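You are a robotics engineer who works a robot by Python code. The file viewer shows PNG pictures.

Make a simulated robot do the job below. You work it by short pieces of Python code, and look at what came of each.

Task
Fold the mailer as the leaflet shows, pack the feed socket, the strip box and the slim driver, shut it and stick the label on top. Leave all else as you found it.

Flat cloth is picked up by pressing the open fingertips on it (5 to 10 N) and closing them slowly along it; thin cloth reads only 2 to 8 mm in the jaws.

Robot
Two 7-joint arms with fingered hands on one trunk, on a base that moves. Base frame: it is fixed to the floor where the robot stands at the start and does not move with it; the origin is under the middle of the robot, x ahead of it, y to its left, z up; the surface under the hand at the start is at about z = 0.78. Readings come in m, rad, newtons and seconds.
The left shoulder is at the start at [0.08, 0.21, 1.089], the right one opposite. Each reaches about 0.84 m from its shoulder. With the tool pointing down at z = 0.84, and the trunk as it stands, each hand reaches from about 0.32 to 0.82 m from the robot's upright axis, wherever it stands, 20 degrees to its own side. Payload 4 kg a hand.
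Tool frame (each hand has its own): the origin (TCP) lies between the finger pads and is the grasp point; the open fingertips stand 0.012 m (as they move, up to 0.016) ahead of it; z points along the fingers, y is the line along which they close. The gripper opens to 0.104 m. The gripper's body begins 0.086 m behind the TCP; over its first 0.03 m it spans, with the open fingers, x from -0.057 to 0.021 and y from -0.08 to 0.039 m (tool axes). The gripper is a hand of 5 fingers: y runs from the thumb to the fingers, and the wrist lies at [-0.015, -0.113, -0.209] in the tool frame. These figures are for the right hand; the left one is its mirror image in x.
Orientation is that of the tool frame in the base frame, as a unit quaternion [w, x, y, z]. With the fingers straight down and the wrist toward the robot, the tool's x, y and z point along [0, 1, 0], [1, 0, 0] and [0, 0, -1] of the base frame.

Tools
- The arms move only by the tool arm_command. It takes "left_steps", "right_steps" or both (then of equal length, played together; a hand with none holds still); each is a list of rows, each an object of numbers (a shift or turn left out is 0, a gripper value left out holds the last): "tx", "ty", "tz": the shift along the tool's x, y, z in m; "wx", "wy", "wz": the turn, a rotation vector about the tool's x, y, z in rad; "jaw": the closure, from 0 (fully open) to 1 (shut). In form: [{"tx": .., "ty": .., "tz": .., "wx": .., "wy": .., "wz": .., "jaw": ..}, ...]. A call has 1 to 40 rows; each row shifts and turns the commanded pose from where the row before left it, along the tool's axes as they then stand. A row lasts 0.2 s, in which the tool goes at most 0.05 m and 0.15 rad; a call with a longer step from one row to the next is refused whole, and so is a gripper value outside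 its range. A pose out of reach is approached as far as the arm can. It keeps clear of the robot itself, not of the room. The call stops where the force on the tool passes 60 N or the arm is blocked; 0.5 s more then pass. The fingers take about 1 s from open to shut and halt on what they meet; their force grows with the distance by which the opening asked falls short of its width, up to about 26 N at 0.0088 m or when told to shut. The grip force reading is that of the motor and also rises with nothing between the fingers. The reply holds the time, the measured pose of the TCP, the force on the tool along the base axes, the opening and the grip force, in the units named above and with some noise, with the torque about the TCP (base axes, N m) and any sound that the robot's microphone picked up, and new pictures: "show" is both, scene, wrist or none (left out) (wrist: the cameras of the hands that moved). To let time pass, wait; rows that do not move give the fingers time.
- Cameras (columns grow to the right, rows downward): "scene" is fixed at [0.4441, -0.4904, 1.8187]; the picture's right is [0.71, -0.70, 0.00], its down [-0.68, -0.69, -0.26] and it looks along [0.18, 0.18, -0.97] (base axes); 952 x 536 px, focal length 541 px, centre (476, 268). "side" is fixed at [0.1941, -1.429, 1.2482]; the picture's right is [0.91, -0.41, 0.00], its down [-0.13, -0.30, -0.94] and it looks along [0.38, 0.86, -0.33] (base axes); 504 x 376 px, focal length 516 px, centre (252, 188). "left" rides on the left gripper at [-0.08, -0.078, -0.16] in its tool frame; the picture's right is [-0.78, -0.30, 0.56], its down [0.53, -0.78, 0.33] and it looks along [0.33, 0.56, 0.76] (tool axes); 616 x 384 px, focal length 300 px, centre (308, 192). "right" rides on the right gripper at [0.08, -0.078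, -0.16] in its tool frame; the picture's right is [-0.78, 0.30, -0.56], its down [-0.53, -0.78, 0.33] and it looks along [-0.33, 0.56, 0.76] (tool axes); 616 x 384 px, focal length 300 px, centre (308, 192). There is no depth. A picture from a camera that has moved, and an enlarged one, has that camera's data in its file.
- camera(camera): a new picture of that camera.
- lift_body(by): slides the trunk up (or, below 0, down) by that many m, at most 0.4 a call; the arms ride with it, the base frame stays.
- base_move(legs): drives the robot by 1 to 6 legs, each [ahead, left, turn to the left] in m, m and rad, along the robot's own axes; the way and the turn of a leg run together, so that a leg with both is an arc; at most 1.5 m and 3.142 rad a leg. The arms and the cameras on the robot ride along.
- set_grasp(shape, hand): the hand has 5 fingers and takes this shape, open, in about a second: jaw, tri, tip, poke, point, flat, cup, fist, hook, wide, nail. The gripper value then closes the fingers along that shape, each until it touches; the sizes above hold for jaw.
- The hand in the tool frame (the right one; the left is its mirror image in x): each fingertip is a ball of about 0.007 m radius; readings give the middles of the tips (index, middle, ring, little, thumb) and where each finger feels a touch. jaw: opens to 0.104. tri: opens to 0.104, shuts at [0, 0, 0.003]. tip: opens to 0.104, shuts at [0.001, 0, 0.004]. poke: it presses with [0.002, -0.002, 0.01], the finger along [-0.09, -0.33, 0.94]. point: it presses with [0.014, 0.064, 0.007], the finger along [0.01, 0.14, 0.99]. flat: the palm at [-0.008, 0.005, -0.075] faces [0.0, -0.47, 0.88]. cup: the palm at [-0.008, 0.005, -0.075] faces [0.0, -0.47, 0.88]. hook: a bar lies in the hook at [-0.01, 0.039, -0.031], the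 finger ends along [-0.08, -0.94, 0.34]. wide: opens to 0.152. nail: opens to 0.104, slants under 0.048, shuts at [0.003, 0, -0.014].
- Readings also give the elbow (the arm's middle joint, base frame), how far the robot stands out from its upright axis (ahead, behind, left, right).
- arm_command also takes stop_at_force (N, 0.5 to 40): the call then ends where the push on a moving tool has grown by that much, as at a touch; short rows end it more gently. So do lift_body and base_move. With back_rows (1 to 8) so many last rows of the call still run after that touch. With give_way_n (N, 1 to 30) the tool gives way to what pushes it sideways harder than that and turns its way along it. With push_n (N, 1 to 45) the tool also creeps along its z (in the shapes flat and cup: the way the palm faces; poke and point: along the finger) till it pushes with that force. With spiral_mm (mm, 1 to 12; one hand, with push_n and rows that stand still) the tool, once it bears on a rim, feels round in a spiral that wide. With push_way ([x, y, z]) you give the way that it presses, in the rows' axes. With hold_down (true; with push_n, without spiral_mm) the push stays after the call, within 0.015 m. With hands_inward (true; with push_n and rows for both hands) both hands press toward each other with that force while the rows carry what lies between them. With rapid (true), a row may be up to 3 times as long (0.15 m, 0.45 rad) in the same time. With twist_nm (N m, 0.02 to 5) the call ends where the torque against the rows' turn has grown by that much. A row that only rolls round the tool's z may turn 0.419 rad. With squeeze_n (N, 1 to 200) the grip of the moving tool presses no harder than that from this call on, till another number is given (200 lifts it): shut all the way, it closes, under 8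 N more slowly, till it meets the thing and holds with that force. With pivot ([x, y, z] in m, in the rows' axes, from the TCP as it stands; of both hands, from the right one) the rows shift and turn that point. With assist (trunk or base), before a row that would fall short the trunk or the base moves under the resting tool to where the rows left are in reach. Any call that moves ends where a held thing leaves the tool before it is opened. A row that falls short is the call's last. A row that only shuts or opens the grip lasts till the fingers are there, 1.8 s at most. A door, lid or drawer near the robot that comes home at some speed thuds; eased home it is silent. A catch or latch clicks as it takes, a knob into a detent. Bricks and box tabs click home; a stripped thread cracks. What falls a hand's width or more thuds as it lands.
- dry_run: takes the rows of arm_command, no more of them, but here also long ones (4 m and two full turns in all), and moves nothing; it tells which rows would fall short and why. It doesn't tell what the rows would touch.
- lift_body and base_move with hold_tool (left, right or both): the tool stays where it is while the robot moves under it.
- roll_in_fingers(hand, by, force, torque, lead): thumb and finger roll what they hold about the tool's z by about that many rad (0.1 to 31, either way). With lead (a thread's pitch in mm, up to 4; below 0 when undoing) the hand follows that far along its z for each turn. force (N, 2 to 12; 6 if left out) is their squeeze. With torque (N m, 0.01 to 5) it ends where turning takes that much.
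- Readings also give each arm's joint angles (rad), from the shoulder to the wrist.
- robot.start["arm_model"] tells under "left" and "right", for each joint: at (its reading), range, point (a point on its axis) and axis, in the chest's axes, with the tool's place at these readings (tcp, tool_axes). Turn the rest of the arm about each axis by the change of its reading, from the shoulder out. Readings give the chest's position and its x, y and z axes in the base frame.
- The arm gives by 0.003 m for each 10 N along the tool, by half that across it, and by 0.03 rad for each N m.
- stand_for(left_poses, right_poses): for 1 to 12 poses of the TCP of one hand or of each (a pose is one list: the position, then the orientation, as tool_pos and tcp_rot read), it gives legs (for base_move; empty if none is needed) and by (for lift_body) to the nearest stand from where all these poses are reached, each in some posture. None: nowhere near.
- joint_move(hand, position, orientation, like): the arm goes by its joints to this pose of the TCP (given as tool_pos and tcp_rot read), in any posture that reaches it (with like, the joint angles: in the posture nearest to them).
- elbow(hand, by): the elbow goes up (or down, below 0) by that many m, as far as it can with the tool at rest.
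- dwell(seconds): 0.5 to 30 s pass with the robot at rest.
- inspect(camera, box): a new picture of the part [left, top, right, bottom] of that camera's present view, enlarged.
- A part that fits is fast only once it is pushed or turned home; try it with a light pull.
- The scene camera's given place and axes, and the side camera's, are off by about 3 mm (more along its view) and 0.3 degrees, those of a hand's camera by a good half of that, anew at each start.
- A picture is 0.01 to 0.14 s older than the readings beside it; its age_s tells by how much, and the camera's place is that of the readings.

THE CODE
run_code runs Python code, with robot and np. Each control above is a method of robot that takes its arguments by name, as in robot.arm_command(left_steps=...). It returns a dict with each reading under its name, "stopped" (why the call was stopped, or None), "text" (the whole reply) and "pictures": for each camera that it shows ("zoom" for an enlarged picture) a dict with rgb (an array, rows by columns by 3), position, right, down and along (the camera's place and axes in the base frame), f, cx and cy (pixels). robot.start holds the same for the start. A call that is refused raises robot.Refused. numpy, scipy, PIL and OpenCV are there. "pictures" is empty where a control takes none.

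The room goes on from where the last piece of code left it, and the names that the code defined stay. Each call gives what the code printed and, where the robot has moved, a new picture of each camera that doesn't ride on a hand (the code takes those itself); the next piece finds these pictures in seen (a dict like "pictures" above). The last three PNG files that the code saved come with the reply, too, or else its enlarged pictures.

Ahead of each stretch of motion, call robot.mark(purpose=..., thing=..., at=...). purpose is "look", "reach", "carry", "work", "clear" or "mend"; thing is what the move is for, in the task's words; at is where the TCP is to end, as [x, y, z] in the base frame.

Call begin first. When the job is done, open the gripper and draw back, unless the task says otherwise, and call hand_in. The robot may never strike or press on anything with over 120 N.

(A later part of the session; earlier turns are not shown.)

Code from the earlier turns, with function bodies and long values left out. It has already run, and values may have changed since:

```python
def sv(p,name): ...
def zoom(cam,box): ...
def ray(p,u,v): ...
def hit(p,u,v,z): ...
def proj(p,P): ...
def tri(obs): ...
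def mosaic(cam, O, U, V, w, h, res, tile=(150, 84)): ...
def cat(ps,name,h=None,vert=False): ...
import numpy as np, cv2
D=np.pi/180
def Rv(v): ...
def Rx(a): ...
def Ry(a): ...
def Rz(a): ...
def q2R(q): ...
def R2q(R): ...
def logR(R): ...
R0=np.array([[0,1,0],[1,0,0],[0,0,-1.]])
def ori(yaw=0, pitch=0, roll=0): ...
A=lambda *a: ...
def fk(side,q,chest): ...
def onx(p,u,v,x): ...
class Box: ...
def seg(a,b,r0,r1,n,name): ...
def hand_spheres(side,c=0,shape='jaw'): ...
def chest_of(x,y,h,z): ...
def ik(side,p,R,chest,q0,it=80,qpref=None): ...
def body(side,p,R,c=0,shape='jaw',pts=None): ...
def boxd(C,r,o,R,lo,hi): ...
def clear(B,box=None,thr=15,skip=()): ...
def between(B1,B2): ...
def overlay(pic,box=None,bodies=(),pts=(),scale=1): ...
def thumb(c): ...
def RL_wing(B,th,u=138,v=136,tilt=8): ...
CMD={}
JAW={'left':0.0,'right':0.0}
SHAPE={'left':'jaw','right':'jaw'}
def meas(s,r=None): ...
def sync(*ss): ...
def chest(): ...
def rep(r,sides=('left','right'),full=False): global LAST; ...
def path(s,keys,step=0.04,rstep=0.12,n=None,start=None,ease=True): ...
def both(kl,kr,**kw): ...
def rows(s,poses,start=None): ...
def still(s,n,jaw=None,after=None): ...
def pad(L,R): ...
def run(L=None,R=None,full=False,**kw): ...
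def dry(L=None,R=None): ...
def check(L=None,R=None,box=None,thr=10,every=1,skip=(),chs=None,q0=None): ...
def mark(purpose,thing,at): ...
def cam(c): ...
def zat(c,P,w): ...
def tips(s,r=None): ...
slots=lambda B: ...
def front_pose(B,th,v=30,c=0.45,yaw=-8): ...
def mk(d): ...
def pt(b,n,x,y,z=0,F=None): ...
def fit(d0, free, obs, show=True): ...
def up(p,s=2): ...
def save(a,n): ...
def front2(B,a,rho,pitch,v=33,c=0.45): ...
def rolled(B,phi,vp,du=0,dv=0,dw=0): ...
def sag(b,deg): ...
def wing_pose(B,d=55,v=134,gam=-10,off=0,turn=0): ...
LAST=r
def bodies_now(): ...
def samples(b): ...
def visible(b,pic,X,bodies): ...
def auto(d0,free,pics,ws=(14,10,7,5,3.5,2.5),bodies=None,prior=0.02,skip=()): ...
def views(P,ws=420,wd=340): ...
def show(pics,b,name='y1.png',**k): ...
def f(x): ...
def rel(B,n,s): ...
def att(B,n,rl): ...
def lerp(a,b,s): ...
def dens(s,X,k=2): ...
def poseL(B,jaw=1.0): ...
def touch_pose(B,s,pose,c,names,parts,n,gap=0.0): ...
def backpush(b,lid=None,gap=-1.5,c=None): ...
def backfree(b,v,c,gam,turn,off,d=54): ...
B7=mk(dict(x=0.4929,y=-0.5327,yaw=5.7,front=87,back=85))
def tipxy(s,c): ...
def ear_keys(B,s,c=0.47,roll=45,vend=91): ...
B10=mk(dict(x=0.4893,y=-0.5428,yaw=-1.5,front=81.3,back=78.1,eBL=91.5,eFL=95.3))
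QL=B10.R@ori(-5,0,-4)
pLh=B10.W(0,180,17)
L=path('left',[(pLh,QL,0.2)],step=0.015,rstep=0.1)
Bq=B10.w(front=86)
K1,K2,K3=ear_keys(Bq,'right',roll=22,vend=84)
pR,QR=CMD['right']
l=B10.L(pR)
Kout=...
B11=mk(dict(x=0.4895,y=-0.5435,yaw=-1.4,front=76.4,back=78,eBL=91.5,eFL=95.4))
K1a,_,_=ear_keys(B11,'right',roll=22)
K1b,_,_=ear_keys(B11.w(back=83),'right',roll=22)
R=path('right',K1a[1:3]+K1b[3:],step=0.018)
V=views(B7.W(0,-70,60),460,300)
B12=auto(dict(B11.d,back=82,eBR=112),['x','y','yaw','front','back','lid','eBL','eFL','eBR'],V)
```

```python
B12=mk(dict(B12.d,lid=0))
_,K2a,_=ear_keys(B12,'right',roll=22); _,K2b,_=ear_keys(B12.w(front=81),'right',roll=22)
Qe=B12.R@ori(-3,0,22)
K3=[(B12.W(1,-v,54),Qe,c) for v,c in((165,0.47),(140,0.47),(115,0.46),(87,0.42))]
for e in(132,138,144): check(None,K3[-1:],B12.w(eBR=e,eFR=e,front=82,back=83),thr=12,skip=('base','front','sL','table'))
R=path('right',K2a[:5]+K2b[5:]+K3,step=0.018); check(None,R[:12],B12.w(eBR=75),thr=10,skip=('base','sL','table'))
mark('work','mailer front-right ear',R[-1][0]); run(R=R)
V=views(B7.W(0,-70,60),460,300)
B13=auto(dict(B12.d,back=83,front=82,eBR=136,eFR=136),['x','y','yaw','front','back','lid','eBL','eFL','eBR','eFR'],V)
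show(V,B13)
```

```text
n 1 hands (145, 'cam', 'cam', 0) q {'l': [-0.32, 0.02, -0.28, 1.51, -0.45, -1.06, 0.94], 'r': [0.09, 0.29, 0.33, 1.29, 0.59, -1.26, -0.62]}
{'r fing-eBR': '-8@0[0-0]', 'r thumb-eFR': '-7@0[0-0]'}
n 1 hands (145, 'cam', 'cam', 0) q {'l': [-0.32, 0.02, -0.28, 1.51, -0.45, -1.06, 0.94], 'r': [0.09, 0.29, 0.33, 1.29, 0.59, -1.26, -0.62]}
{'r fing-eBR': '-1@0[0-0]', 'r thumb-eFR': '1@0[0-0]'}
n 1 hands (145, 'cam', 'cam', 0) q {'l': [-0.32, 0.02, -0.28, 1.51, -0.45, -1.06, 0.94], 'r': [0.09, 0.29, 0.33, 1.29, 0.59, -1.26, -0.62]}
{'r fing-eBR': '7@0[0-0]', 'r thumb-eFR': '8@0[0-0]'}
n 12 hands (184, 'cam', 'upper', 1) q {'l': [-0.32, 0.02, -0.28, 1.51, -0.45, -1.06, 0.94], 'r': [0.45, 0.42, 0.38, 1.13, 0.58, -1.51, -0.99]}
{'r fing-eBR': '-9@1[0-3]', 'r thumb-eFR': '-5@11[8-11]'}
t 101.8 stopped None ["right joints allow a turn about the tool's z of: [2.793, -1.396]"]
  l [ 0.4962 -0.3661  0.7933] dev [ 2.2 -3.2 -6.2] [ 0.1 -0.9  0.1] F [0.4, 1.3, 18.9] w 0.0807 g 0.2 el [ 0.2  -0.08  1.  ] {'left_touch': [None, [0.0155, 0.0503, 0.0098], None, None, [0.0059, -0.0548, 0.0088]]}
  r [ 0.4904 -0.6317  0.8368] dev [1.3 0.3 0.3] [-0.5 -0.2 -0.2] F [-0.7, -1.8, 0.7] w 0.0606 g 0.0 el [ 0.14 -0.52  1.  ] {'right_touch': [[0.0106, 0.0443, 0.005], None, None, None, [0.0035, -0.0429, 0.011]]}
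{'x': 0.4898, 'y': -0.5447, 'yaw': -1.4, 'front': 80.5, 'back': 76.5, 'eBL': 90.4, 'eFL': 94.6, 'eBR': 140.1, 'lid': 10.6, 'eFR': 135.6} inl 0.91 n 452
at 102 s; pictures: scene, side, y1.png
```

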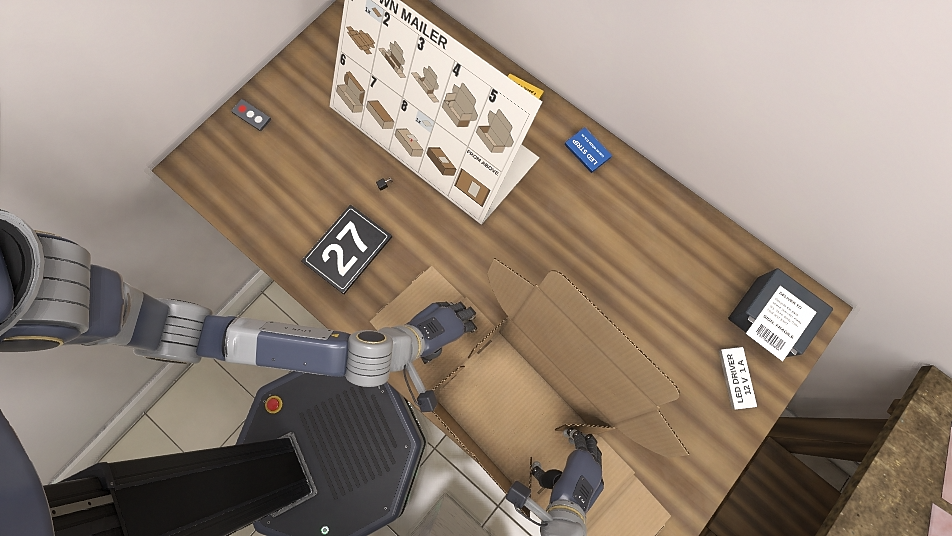

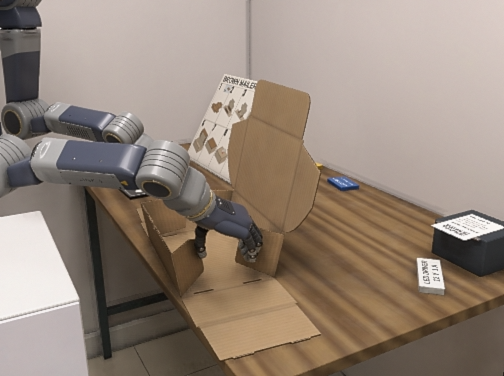

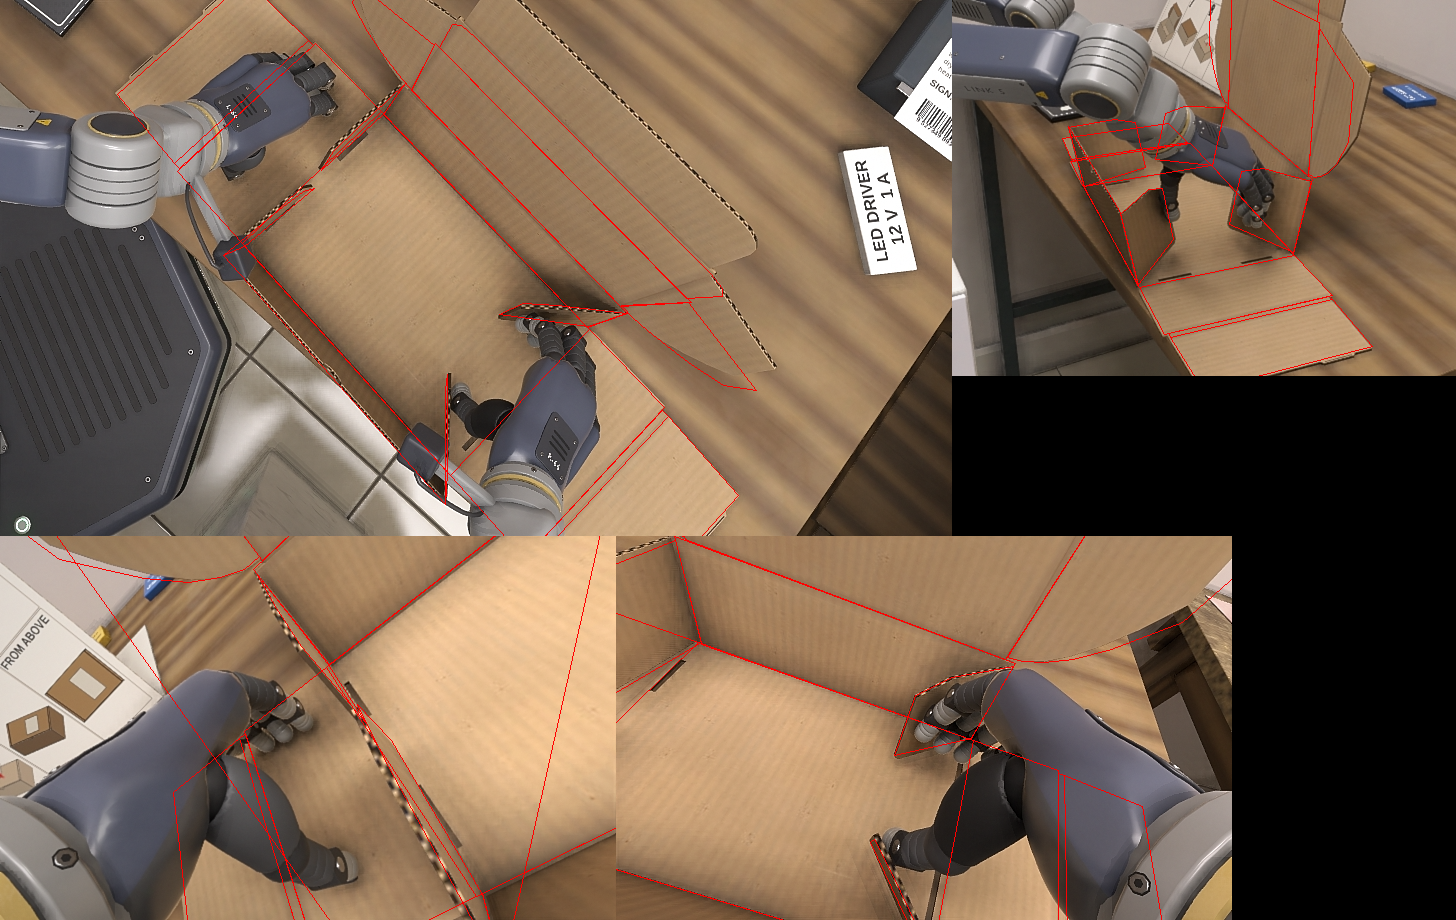

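```python
B13=mk(dict(x=0.4898,y=-0.5447,yaw=-1.4,front=78,back=77,eBL=90.5,eFL=94.6,eBR=96,eFR=93))
Qp=B13.R@ori(4,2)
K=[(B13.W(0,-120,56),Qe,0.42),(B13.W(-2,-146,66),Qe,0.42),(B13.W(-12,-142,108),B13.R@ori(0,0,14),0.42),(B13.W(-70,-40,122),B13.R@ori(3,2,3),0.42),(B13.W(-100,8,100),Qp,0.42)]
R=path('right',K,step=0.03)
check(None,R[4:],B13,thr=12,skip=('base','sL','table'))
mark('reach','mailer front wall',R[-1][0]); run(R=R)
V=views(B7.W(0,0,60),460,300)
B14=auto(B13.d,['x','y','yaw','front','back','eBL','eFL','eBR','eFR'],V)
show(V,B14)
```

```text
n 7 hands (64, 'cam', 'palm', 6) q {'l': [-0.32, 0.02, -0.28, 1.51, -0.45, -1.06, 0.94], 'r': [-0.09, -0.24, 0.06, 2.0, 0.24, -1.11, -0.35]}
{}
t 104.5 stopped None ["right joints allow a turn about the tool's z of: [1.745, -1.571]"]
  l [ 0.4959 -0.3658  0.7933] dev [ 1.9 -2.9 -6.2] [-0.1 -0.9  0.1] F [0.0, 1.4, 18.4] w 0.0806 g 0.9 el [ 0.2  -0.08  1.  ] {'left_touch': [None, [0.0166, 0.0507, 0.01], None, None, [0.0059, -0.0546, 0.0088]]}
  r [ 0.3922 -0.5341  0.8827] dev [2.2 0.2 0.2] [ 0.  -0.2 -0. ] F [0.7, -0.1, 0.4] w 0.0594 g 0.1 el [-0.01 -0.47  1.01] {}
{'x': 0.4897, 'y': -0.543, 'yaw': -1.4, 'front': 79.1, 'back': 75.4, 'eBL': 91.8, 'eFL': 95.1, 'eBR': 90.9, 'eFR': 87.3} inl 0.92 n 563
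at 104 s; pictures: scene, side, y1.png
```

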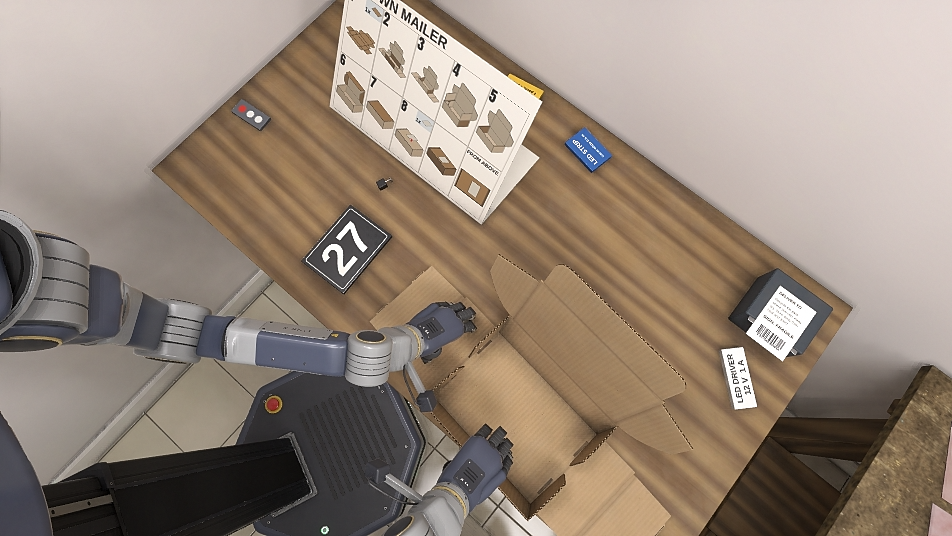

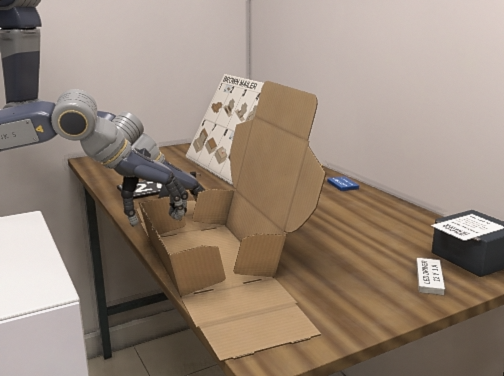

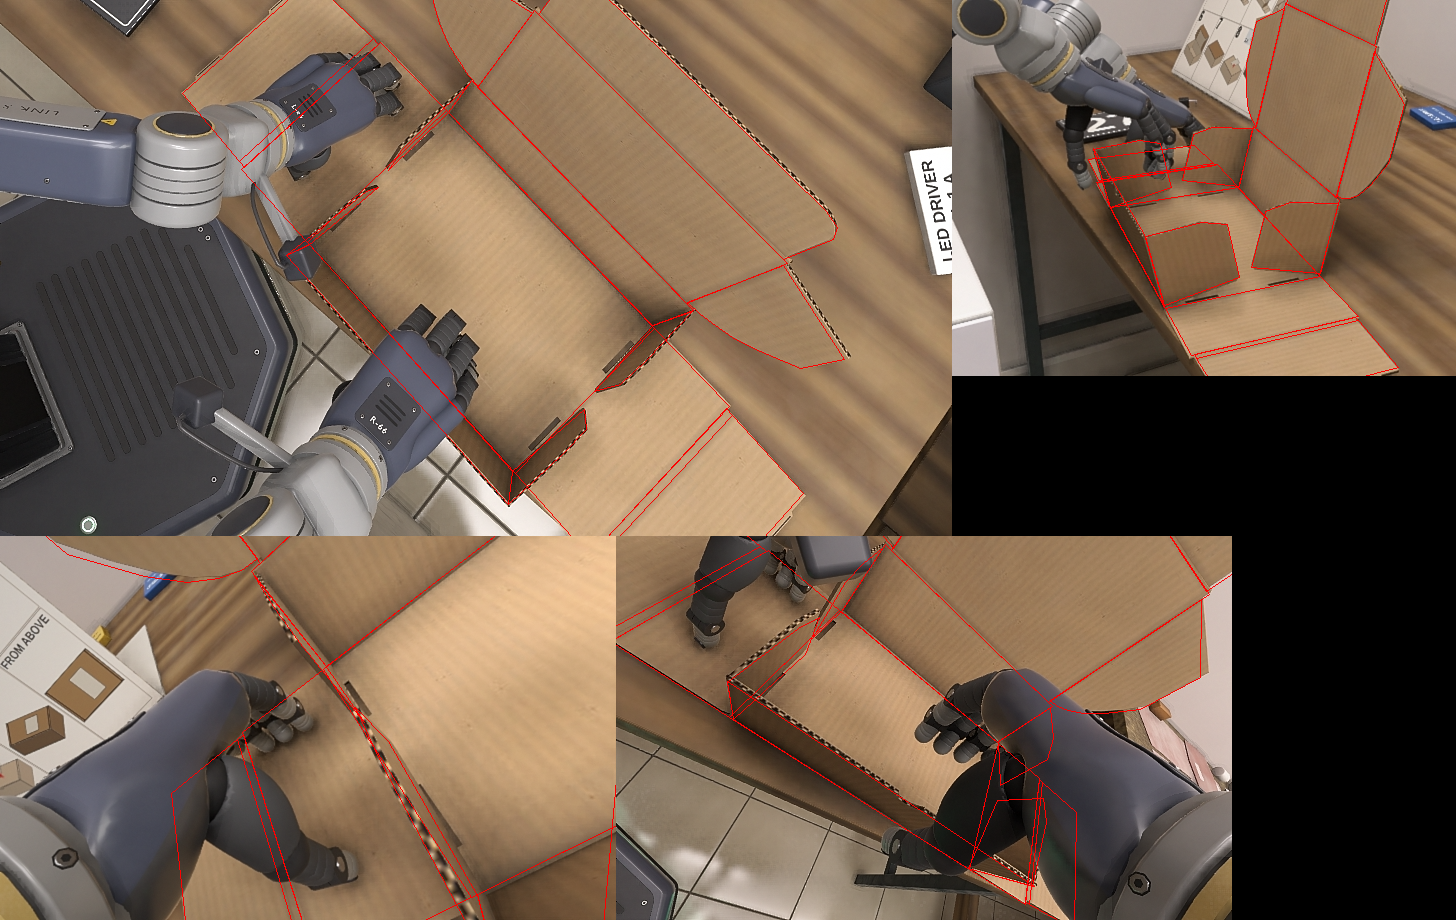

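```python
B14=mk(dict(B14.d)); Qp=B14.R@ori(4,1)
sync('right')
R=path('right',[(B14.W(-97,10,55),Qp,0.5),(B14.W(-90,12,20),Qp,0.6),(B14.W(-87,12,18),Qp,0.7)],step=0.022)
check(None,R,B14,thr=8,skip=('sL','table'))
mark('reach','mailer front wall',R[-1][0]); run(R=R); run(R=still('right',1,jaw=1.0))
# left: lift off the panel
p,Q=meas('left'); 
Bw=B14.w(front=89); I,T=tipxy('left',0.3); Qh=B14.R@ori(0,0,-35)
def wp(b,v,gap,d=85): return (pt(Bw.w(back=b),'lid',d,v,-10-gap)-Qh@I,Qh,0.3)
K=[(B14.W(5,200,60),B14.R@ori(-3,0,-12),0.25),(B14.W(50,228,130),B14.R@ori(0,0,-28),0.3),wp(75.4,222,10),wp(75.4,186,5)]
K2=[wp(78,184,0),wp(85,184,0),wp(92,184,-3)]
L=path('left',K,step=0.03,start=(p,Q,0.2)); check(L,None,Bw,thr=12,skip=('base','front','table','sL')); check(K2,None,lambda i:Bw.w(back=[78,85,92][i]),thr=12,skip=('base','front','table'))
```

```text
n 5 hands (45, 'cam', 'cam', 4) q {'l': [-0.32, 0.02, -0.28, 1.52, -0.46, -1.06, 0.95], 'r': [-0.08, -0.23, 0.01, 1.72, 0.23, -0.87, -0.38]}
{'r thumb-front': '-1@4[3-4]', 'r fing-base': '7@4[4-4]'}
t 106.3 stopped None ["right joints allow a turn about the tool's z of: [2.269, -3.665]"]
  l [ 0.4959 -0.3658  0.7933] dev [ 1.9 -2.9 -6.2] [-0.1 -0.9  0.1] F [0.1, 1.5, 18.6] w 0.0806 g 0.7 el [ 0.2  -0.08  1.  ] {'left_touch': [None, [0.0162, 0.0501, 0.0084], None, None, [0.006, -0.0547, 0.0091]]}
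  r [ 0.4007 -0.5304  0.8007] dev [-2.3 -1.5  0.2] [-0.3  0.  -0.2] F [-0.4, 0.1, -0.3] w 0.0319 g 0.1 el [-0.   -0.48  1.01] {}
t 108.0 stopped None ["right joints allow a turn about the tool's z of: [2.269, -3.665]"]
  l [ 0.4958 -0.3659  0.7933] dev [ 1.8 -3.  -6.2] [-0.1 -0.9 -0. ] F [0.7, 1.3, 18.3] w 0.0806 g 0.8 el [ 0.2  -0.08  1.  ] {'left_mean force': [0.81, 1.06, 18.13], 'left_touch': [None, [0.0155, 0.0499, 0.0103], None, None, [0.0055, -0.0557, 0.0094]]}
  r [ 0.4    -0.5299  0.799 ] dev [-3.  -1.  -1.5] [-0.4  0.3 -0. ] F [-1.7, -0.1, -0.3] w 0.0013 g 25.8 el [-0.   -0.48  1.01] {'right_mean force': [-0.69, -0.23, -0.01], 'right_touch': [[0.0057, 0.0015, 0.005], [-0.0112, -0.0004, 0.0032], [-0.0269, -0.0007, 0.0024], None, [0.0, -0.0019, 0.0018]]}
n 10 hands (52, 'cam', 'cam', 0) q {'l': [-0.1, 0.15, -0.0, 1.73, 0.23, -1.05, 0.57], 'r': [-0.08, -0.23, 0.02, 1.72, 0.23, -0.87, -0.38]}
{'l fing-wL': '2@9[9-9]'}
n 3 hands (173, 'thumb', 'fing', 2) q {'l': [-0.12, -0.01, -0.07, 1.92, 0.15, -1.07, 0.67], 'r': [-0.08, -0.23, 0.02, 1.72, 0.23, -0.87, -0.38]}
{'l fing-wL': '-2@2[0-2]'}
at 108 s; pictures: scene, side
```

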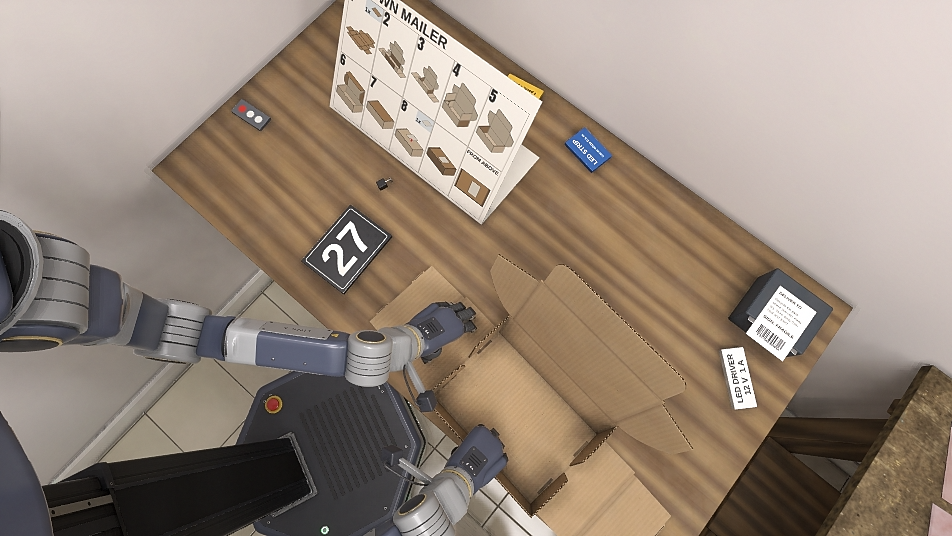

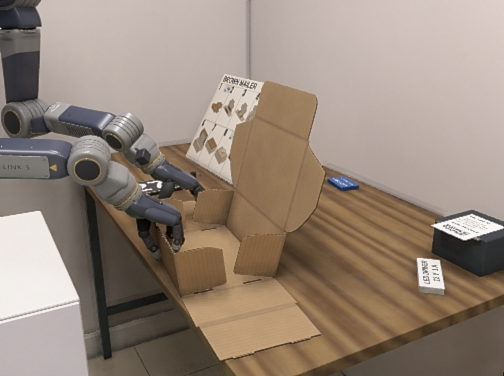

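```python
CMD['left']=(CMD['left'][0]-CMD['left'][1][:,2]*-0.018,CMD['left'][1])
L=path('left',K[:3],step=0.03)
mark('reach','mailer back wall',L[-1][0]); run(L); sync('left')
V=views(B7.W(0,0,60),460,300)
B15=auto(dict(B14.d,front=88),['x','y','yaw','front','back'],V,ws=(8,5,3.5,2.5)); Bw=B15
b0=B15.a['back']
K2=[wp(b0,186,5),wp(b0+3,184,0),wp(85,184,0),wp(92,184,-3),wp(88,186,2),wp(85,190,8),wp(85,228,10)]
L=path('left',K2,step=0.014)
mark('work','mailer back wall',L[-1][0]); run(L)
V=views(B7.W(0,0,60),460,300)
B15=auto(dict(B15.d,back=87),['x','y','yaw','front','back','eBL','eFL','eBR','eFR'],V)
show(V,B15)
```

```text
t 110.5 stopped None ["left joints allow a turn about the tool's z of: [3.316, -1.571]"]
  l [ 0.6019 -0.316   0.9456] dev [-0.4  0.5  0.9] [ 0.1  0.4 -0. ] F [0.4, -0.6, -0.3] w 0.0716 g 0.1 el [ 0.22 -0.1   1.  ] {}
  r [ 0.4016 -0.5294  0.7985] dev [-1.4 -0.5 -2. ] [-0.3  0.1  0.2] F [0.2, -0.8, -0.6] w 0.0001 g 26.0 el [-0.   -0.48  1.01] {'right_touch': [[0.005, 0.0017, 0.0043], [-0.0108, -0.0007, 0.0029], [-0.0273, -0.0024, 0.0003], None, [-0.0005, -0.002, 0.0016]]}
{'x': 0.4902, 'y': -0.5459, 'yaw': -3.4, 'front': 87.0, 'back': 75.3, 'eBL': 91.8, 'eFL': 95.1, 'eBR': 90.9, 'eFR': 87.3} inl 0.95 n 568
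t 113.9 stopped None ["left joints allow a turn about the tool's z of: [3.491, -1.396]"]
  l [ 0.5814 -0.3182  0.9524] dev [-1.4 -0.9 -0.5] [-0.2 -0.   0.2] F [0.3, 0.1, 0.0] w 0.0716 g 0.1 el [ 0.21 -0.1   1.  ] {}
  r [ 0.4016 -0.5294  0.7982] dev [-1.4 -0.5 -2.3] [-0.3  0.1  0.2] F [0.0, 0.7, -0.5] w 0.0002 g 25.8 el [-0.   -0.48  1.01] {'right_touch': [[0.0043, 0.0005, 0.0043], [-0.01, -0.0006, 0.0025], [-0.0266, -0.0033, 0.0002], None, [-0.0017, -0.0021, 0.0021]]}
{'x': 0.4893, 'y': -0.5484, 'yaw': -5.2, 'front': 86.9, 'back': 84.3, 'eBL': 92.1, 'eFL': 94.3, 'eBR': 90.1, 'eFR': 87.7} inl 0.97 n 588
at 114 s; pictures: scene, side, y1.png
```

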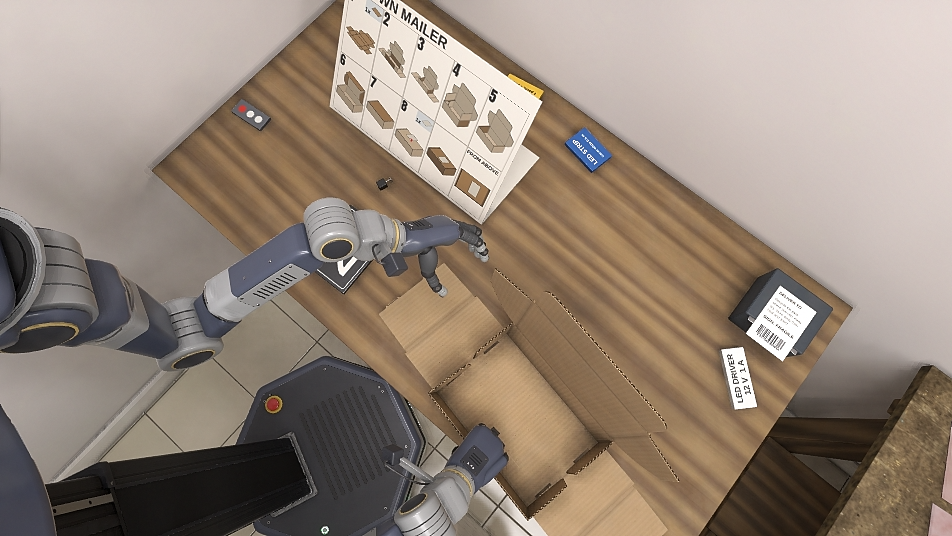

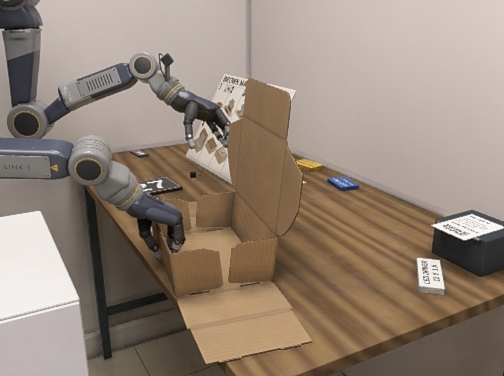

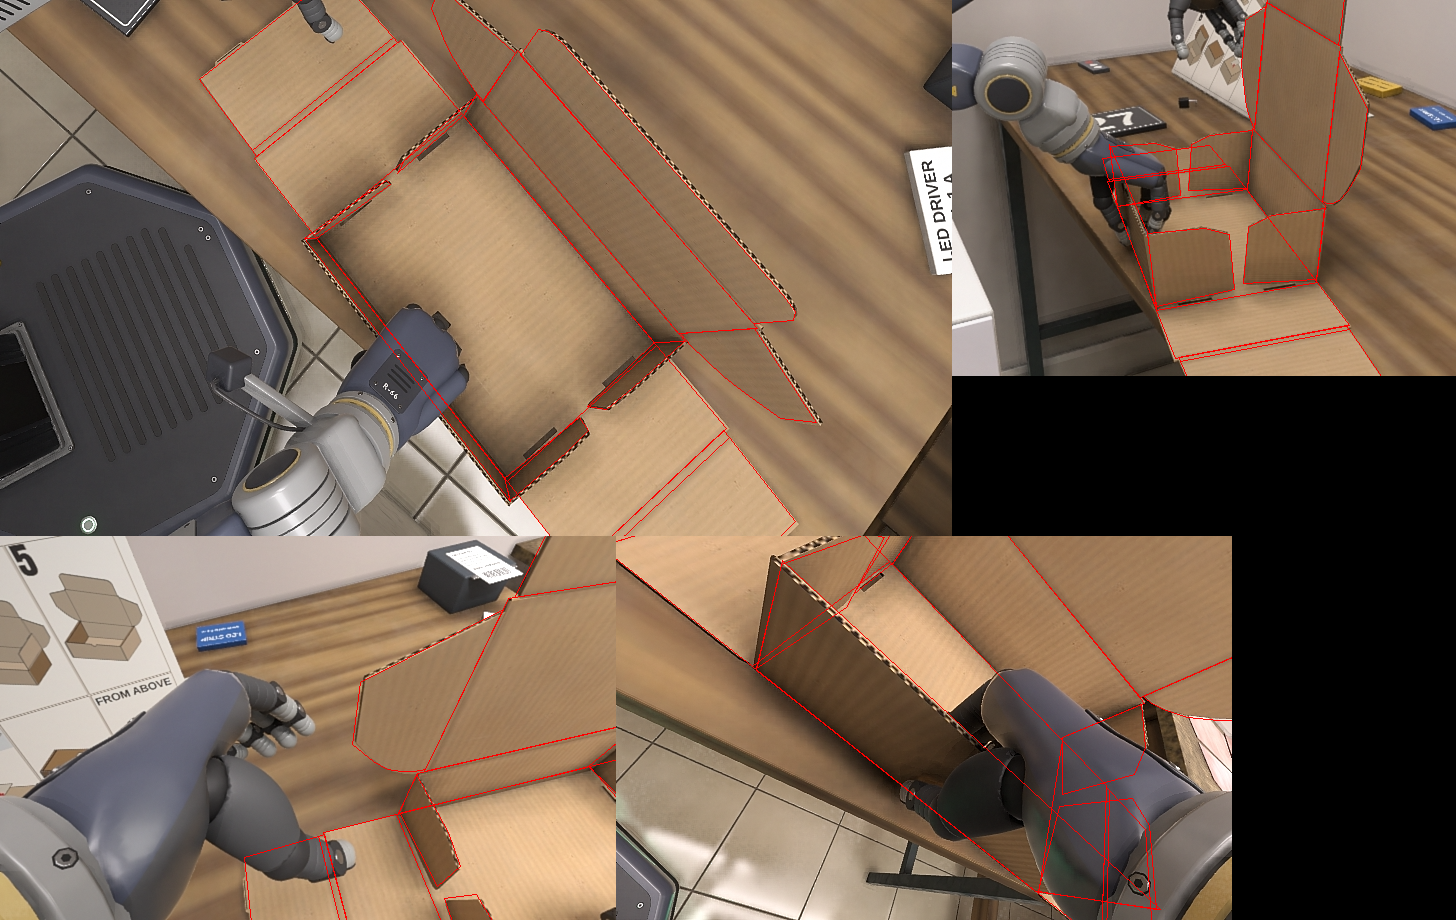

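```python
mark('reach','mailer left side wall',CMD['left'][0])
r=rep(robot.set_grasp(shape='wide',hand='left'),sides=('left',),full=True); SHAPE['left']='wide'; JAW['left']=0.0
p,Q=meas('left')
a=zat('side',p+A(0,0.02,0.03),130); b=zat('scene',p+A(0,0.02,0.03),170)
cat([overlay(a,pts=tips('left'),scale=2),overlay(b,pts=tips('left'))],'y1.png'); za=a
```

```text
t 114.8 stopped None 
  l [ 0.5818 -0.3184  0.9527] dev [-1.  -1.1 -0.2] [-0.2 -0.   0.2] F [-0.2, -0.4, 0.2] w 0.1499 g 0.1 el [ 0.21 -0.1   1.  ] {}
    q [-0.045, 0.063, 0.042, 1.848, 0.304, -1.103, 0.478] tips [[-0.0058, 0.0819, -0.0146], [0.0097, 0.081, -0.0117], [0.0271, 0.0785, -0.014], [0.0453, 0.0734, -0.0346], [0.0, -0.0832, -0.0143]] T [0.01, 0.0, 0.0]
at 115 s; pictures: scene, side, y1.png
```

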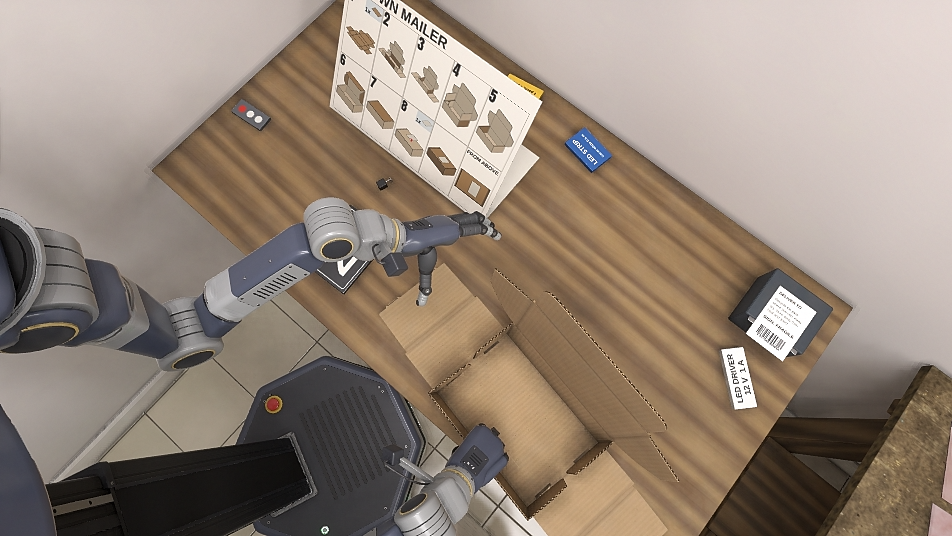

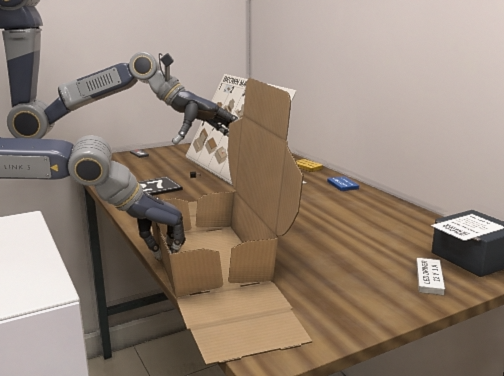

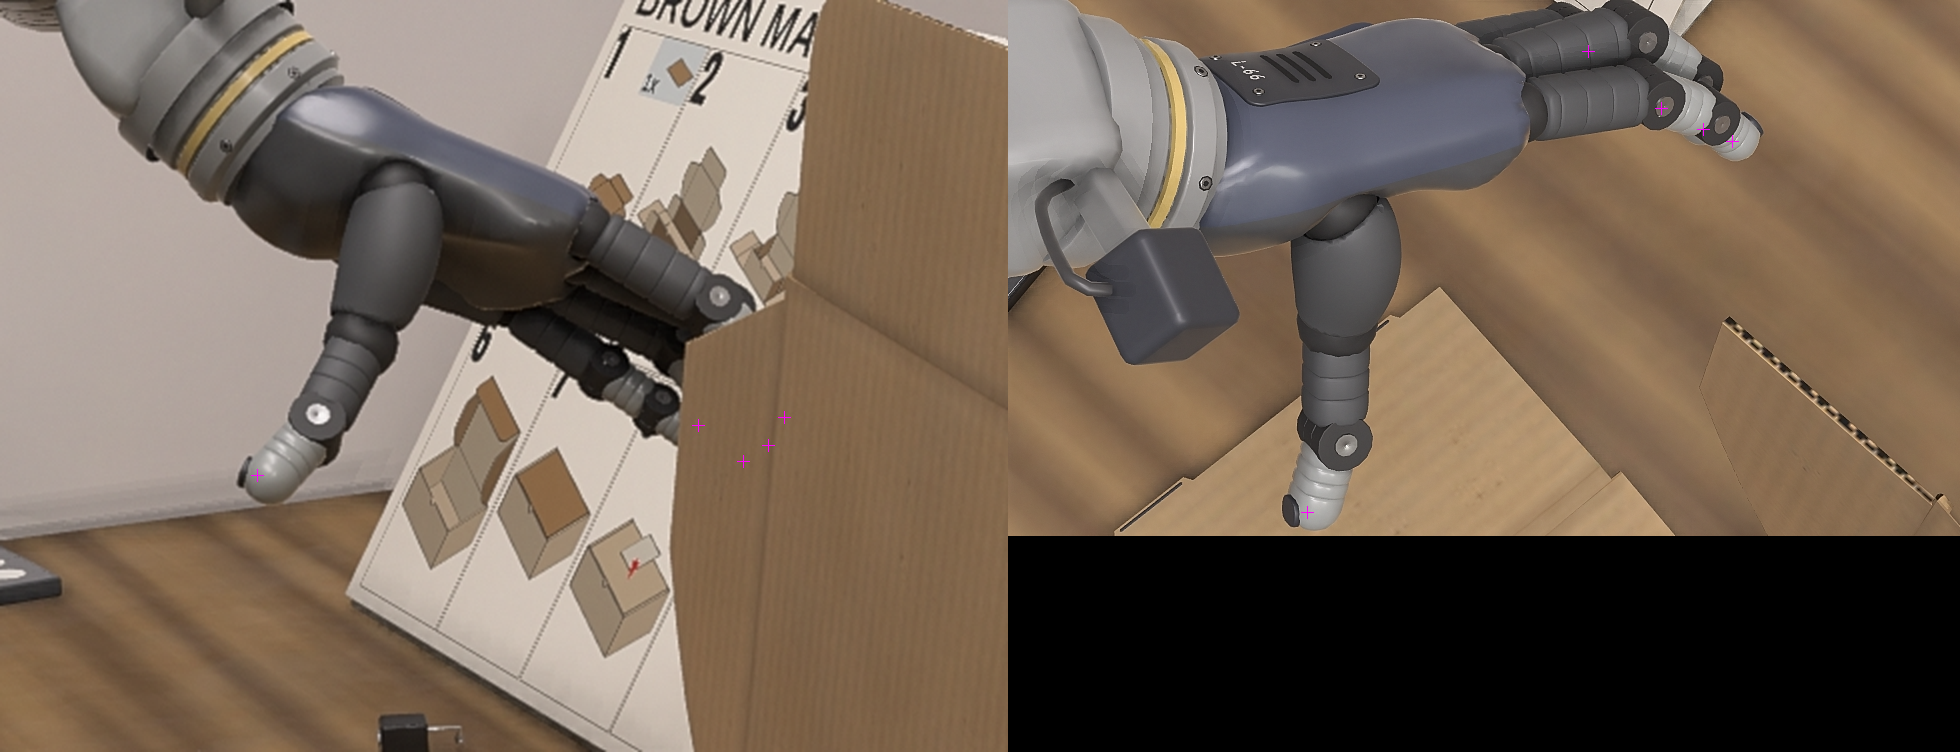

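```python
_hs=hand_spheres
def hand_spheres(side,c=0,shape='jaw'):
    if SHAPE[side]=='wide' and shape=='jaw':
        cj=1-(1-c)*152/104
        C,r,n=_hs(side,cj,'jaw')
        if cj<0:
            k=np.isin(n,['thumb','fing']); C[k,2]-=np.clip((C[k,2]+0.075)/0.078,0,1)*0.016*(cj/-0.46)
        return C,r,n
    return _hs(side,c,shape)
sync('right')
relRb=(B15.R.T@(CMD['right'][0]-B15.p),B15.R.T@CMD['right'][1]); print(relRb[0],logR(relRb[1]@R0.T)/D)
dT=dict(B15.d,x=0.505,y=-0.535,yaw=0.0); BT=mk(dT)
def Rpose(B): return (B.p+B.R@relRb[0],B.R@relRb[1],1.0)
def about_pinch(B,phi,h):
    import copy; b=copy.deepcopy(B); piv=B.p+B.R@relRb[0]; Q=B.R@Rx(phi)@B.R.T; b.R=Q@B.R; b.p=piv+Q@(B.p-piv)+A(0,0,h/1000); return b
Bl=about_pinch(BT,13,80)
E=pt(Bl,'iL',84,0); print(E, pt(Bl,'iR',84,0))
Fm=A(0.011,0.060,0.003)   # middle fingertip, left hand, wide at 0.3
def Lpose(B,v,w,pitch,c=0.3,u=-4,tip=Fm):
    Q=B.R@ori(-90,pitch); return (B.W(u,v,w)-Q@tip,Q,c)
le=BT.L(E); print(le)
kl=[(A(0.545,-0.235,0.975),BT.R@ori(-40,12,-18),0.2),Lpose(BT,le[1]+30,le[2]-18,42)]
kr=[Rpose(about_pinch(mk(lerp(B15.d,dT,0.4)),4,28)),Rpose(Bl)]
L,R=both(kl,kr); n=len(L)
check(L,R,lambda i:about_pinch(mk(lerp(B15.d,dT,(i+1)/n)),13*(i+1)/n,80*(i+1)/n),thr=18,skip=('base','front')); dry(L,R)
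```

```text
[-0.08895243  0.0108828   0.0157    ] [-0.2098905  -0.74001411  7.79274308]
[ 0.505      -0.22621151  0.93086397] [ 0.505      -0.83616717  0.79004461]
[  0.         308.78848732 148.36397241]
n 16 hands (211, 'thumb', 'cam', 0) q {'l': [0.93, 0.22, -0.12, 1.12, 1.27, -2.01, -1.92], 'r': [-0.03, -0.1, 0.14, 1.84, 0.54, -1.25, -0.52]}
{'r fing-table': '11@0[0-1]', 'l fing-iL': '16@14[14-14]'}
DRY every row is in reach
left fingertips at the last pose, as now bent (base frame): [[0.484, -0.202, 0.94], [0.501, -0.203, 0.939], [0.518, -0.2, 0.938], [0.535, -0.183, 0.95], [0.491, -0.08, 0.83]]
right fingertips at the last pose, as now bent (base frame): [[0.42, -0.519, 0.877], [0.421, -0.534, 0.876], [0.42, -0.55, 0.874], [0.424, -0.567, 0.884], [0.408, -0.525, 0.878]]
at 115 s; pictures: scene, side
```

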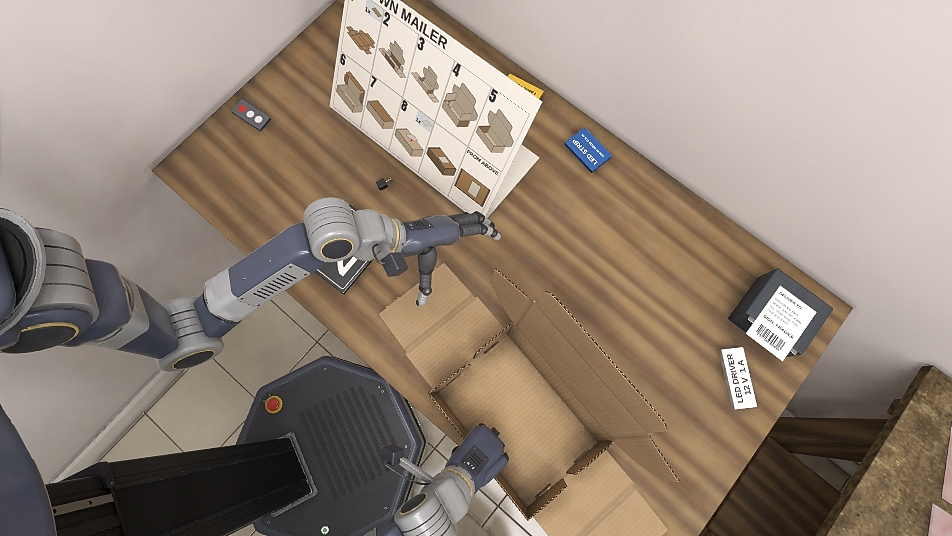

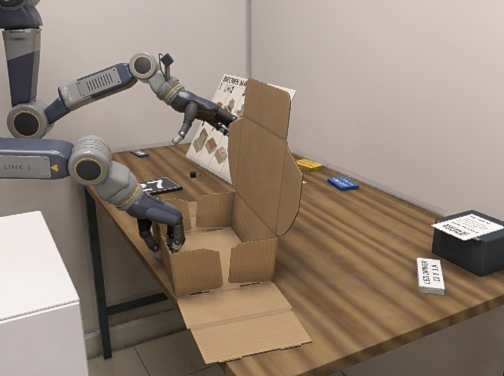

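```python
def wtips(s,c):
    # index, middle and thumb tips in the wide shape
    g=-1 if s=='left' else 1; y=(152*(1-c)+14.5)/2000; z=0.0035-0.017*np.clip((y-0.059)/0.023,0,1)
    return A(0.006*g,y-0.001,z),A(-0.011*g,y,z),A(0,-y,z-0.001)
def side_key(B,s,n,digit,yaw,pitch,c,rho=66,slant=None,u=-12,gap=0):
    # B holds the side's angles; the inner digit bears on the inner panel's outer face
    R,o=B.frames()['i'+n]; Q=B.R@ori(yaw,pitch); I,M,T=wtips(s,c); tip=I if digit=='fing' else T
    yy=u*np.sign(R[:,1]@B.R[:,0]); ang=np.degrees(np.arctan2(R[2,0],abs(R[:,0]@B.R[:,1])*np.sign((R[:,0]@B.R[:,1])*(1 if n=='L' else -1))))
    P=o+R@A(rho,yy,-10-gap)/1000
    if slant is not None and ang<90-slant:
        g=1 if n=='L' else -1; E=o+R@A(84,yy,-2.5)/1000; v=A(B.R[0,1],B.R[1,1],0)*g; v/=np.linalg.norm(v); w=A(0,0,1)
        f=-v*np.sin(slant*D)-w*np.cos(slant*D); m=-v*np.cos(slant*D)+w*np.sin(slant*D)
        P=E+f*(84-rho)/1000-m*(8.5+gap)/1000
    return (P-Q@tip,Q,c)
def close_for(B,s,n,digit,yaw,pitch,rho,gap,u=-12):
    other='thumb' if digit=='fing' else 'fing'
    for c in np.arange(0.3,1.0,0.01):
        k=side_key(B,s,n,digit,yaw,pitch,c,rho,u=u); C,r,nm=body(s,*k); m=np.array(nm)==other
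        if B.dist(C[m],r[m])['s'+n].min()<gap: break
    return k
KA=[(side_key(BT.w(sL=a),'left','L','fing',y,p,0.3,rho=r,slant=p+5),BT.w(sL=a)) for a,y,p,r in((50,-72,42,70),(60,-73,39,68),(70,-75,35,67),(80,-77,30,66),(90,-79,26,66))]
KB=[(side_key(BT.w(sL=90,iL=i),'left','L','fing',y,p,0.3,rho=66),BT.w(sL=90,iL=i)) for i,y,p in((20,-81,22),(40,-83,18),(60,-85,14),(80,-87,10),(100,-89,7))]
KC=[(close_for(BT.w(sL=90,iL=i),'left','L','fing',-90,p,r,g),BT.w(sL=90,iL=i)) for i,p,r,g in((115,6,66,8),(130,5,65,2),(145,4,63,1),(160,3,62,1),(172,2,60,1),(180,1,59,1))]
K=KA+KB+KC
print([(BT.L(k[0][0]).round().tolist(),round(k[0][2],2)) for k in K])
q0={'left':np.array([0.6,0.22,-0.12,1.12,1.27,-1.7,-1.7]),'right':np.array(LAST['right_joint angles'])}
check([k[0] for k in K],[Rpose(BT)],lambda i:K[i][1],thr=10,skip=('base','front'),q0=q0)
kl=[(A(0.545,-0.235,0.975),BT.R@ori(-35,12,-18),0.2),side_key(Bl,'left','L','fing',-72,42,0.3,rho=72,slant=47,gap=26)]
X=[kl[-1]]+[k[0] for k in K]
print(robot.dry_run(left_steps=rows('left',kl[:1]+X))['text'])
```

```text
[([-20.0, 293.0, 83.0], 0.3), ([-20.0, 271.0, 102.0], 0.3), ([-19.0, 248.0, 118.0], 0.3), ([-18.0, 224.0, 130.0], 0.3), ([-17.0, 198.0, 138.0], 0.3), ([-15.0, 175.0, 141.0], 0.3), ([-13.0, 153.0, 137.0], 0.3), ([-11.0, 136.0, 125.0], 0.3), ([-9.0, 124.0, 108.0], 0.3), ([-7.0, 120.0, 87.0], 0.3), ([-6.0, 108.0, 73.0], np.float64(0.49)), ([-6.0, 109.0, 58.0], np.float64(0.58)), ([-6.0, 113.0, 47.0], np.float64(0.68)), ([-6.0, 119.0, 38.0], np.float64(0.78)), ([-6.0, 125.0, 34.0], np.float64(0.86)), ([-6.0, 129.0, 33.0], np.float64(0.91))]
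n 16 hands (38, 'fing', 'fing', 11) q {'l': [0.17, 0.3, -0.57, 1.3, 0.71, -1.16, -1.01], 'r': [-0.1, -0.18, 0.03, 1.67, 0.29, -0.9, -0.49]}
{'l fing-iL': '-1@0[0-15]', 'r thumb-table': '8@0[0-15]', 'r fing-table': '7@0[0-15]', 'r fing-iL': '6@9[9-9]', 'l thumb-sL': '0@12[10-15]', 'l thumb-pL': '2@11[10-15]', 'l thumb-iL': '9@11[11-15]', 'l thumb-eFL': '9@12[12-15]', 'l fing-eBL': '5@15[15-15]', 'l fing-eFL': '2@15[15-15]', 'l fing-pL': '7@15[15-15]'}
every row is in reach
left fingertips at the last pose, as now bent (base frame): [[0.493, -0.489, 0.832], [0.51, -0.489, 0.83], [0.527, -0.486, 0.832], [0.544, -0.481, 0.852], [0.499, -0.324, 0.829]]
at 115 s; pictures: scene, side
```

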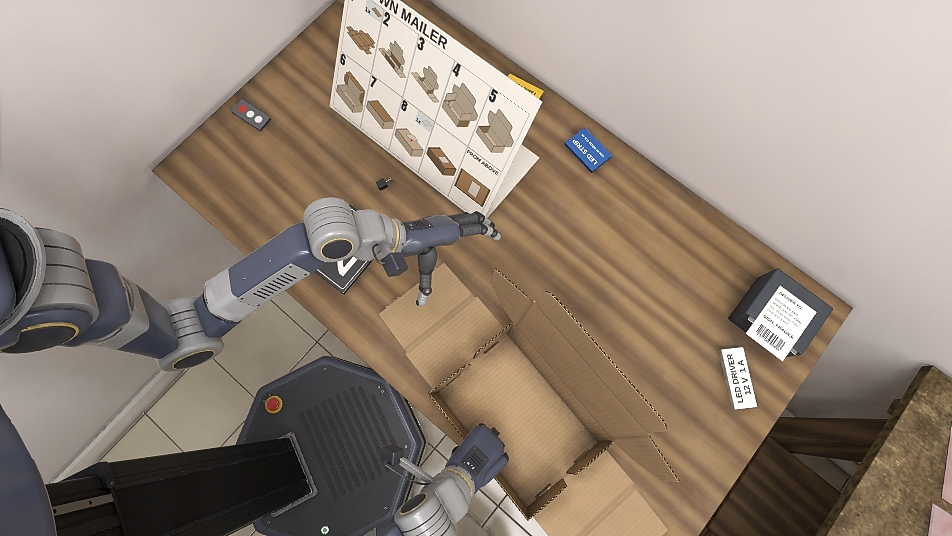

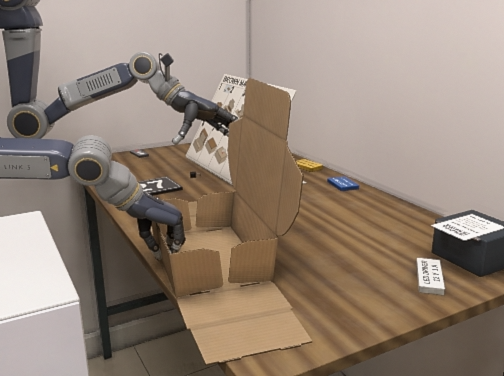

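```python
kl=[(A(0.548,-0.235,0.975),BT.R@ori(-35,12,-18),0.2),Lpose(BT,le[1]+30,le[2]-26,42)]
Q=BT.R@ori(-72,42); kl[1]=(BT.W(-12,le[1]+26,le[2]-24)-Q@wtips('left',0.3)[0],Q,0.3)
L,R=both(kl,kr); n=len(L)
check(L,R,lambda i:about_pinch(mk(lerp(B15.d,dT,(i+1)/n)),13*(i+1)/n,80*(i+1)/n),thr=14,skip=('base','front'))
mark('reach','mailer left side wall (tilt the box to get under it)',L[-1][0]); run(L,R,full=True)
V=views(BT.W(0,80,90),520,340)
B16=auto(dict(dT,z=0.07,rol=11,pitch=8,front=80),['x','y','z','yaw','rol','pitch','front','back','sL','sR'],V,ws=(20,14,10,7,5,3.5,2.5))
show(V,B16); print(BT.L(pt(B16,'iL',84,0)),BT.L(tips('left')))
```

```text
n 14 hands (212, 'thumb', 'cam', 0) q {'l': [0.4, -0.01, 0.53, 1.34, 1.31, -1.82, -1.87], 'r': [-0.03, -0.1, 0.14, 1.84, 0.54, -1.25, -0.52]}
{'r fing-table': '12@0[0-0]', 'l fing-iL': '11@12[12-12]'}
t 118.9 stopped None ["left joints allow a turn about the tool's z of: [0.349, -1.047]", "right joints allow a turn about the tool's z of: [1.92, -3.316]"]
  l [ 0.485  -0.1552  0.8688] dev [ 0.4 -0.4 -0.1] [-0.3 -0.1  0.1] F [-0.1, -0.5, 0.6] w 0.1076 g 0.0 el [ 0.18 -0.11  1.  ] {}
    q [0.412, -0.019, 0.518, 1.351, 1.321, -1.819, -1.869] tips [[-0.006, 0.0591, 0.0014], [0.0106, 0.0606, 0.002], [0.027, 0.0616, -0.0011], [0.0437, 0.0591, -0.0197], [-0.0001, -0.0615, 0.0017]] T [-0.01, -0.02, -0.02]
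  r [ 0.4129 -0.5233  0.8802] dev [-3.1  0.8  2. ] [-0.  -0.1  0. ] F [-0.1, -0.9, 0.1] w 0.0 g 26.0 el [ 0.04 -0.48  1.  ] {'right_touch': [[0.0069, 0.0045, 0.0047], [-0.0112, -0.0014, 0.0011], [-0.0256, -0.0052, -0.0019], None, [0.0007, -0.0022, 0.0025]]}
    q [-0.024, -0.099, 0.138, 1.854, 0.539, -1.26, -0.511] tips [[0.0065, 0.0073, 0.0036], [-0.0121, 0.0036, 0.0016], [-0.0262, 0.0006, -0.0006], [-0.0414, 0.0028, -0.0131], [-0.0001, -0.0059, 0.0016]] T [-0.16, 0.04, -0.03]
{'x': 0.5084, 'y': -0.544, 'yaw': -4.4, 'front': 88.6, 'back': 83.6, 'eBL': 92.1, 'eFL': 94.3, 'eBR': 90.1, 'eFR': 87.7, 'z': 0.0582, 'rol': 11.5, 'pitch': 7.6, 'sL': -3.6, 'sR': 1.9} inl 0.85 n 444
[ 33.83610427 298.19203179 109.0056977 ] [[-11.80161107 335.47407712 125.0139378 ]
 [  4.44412468 339.20512165 125.58435592]
 [ 19.60882866 345.59018278 128.5563498 ]
 [ 31.00258213 364.43612186 140.64406927]
 [-33.8975714  421.93294384  43.67579851]]
at 119 s; pictures: scene, side, y1.png
```

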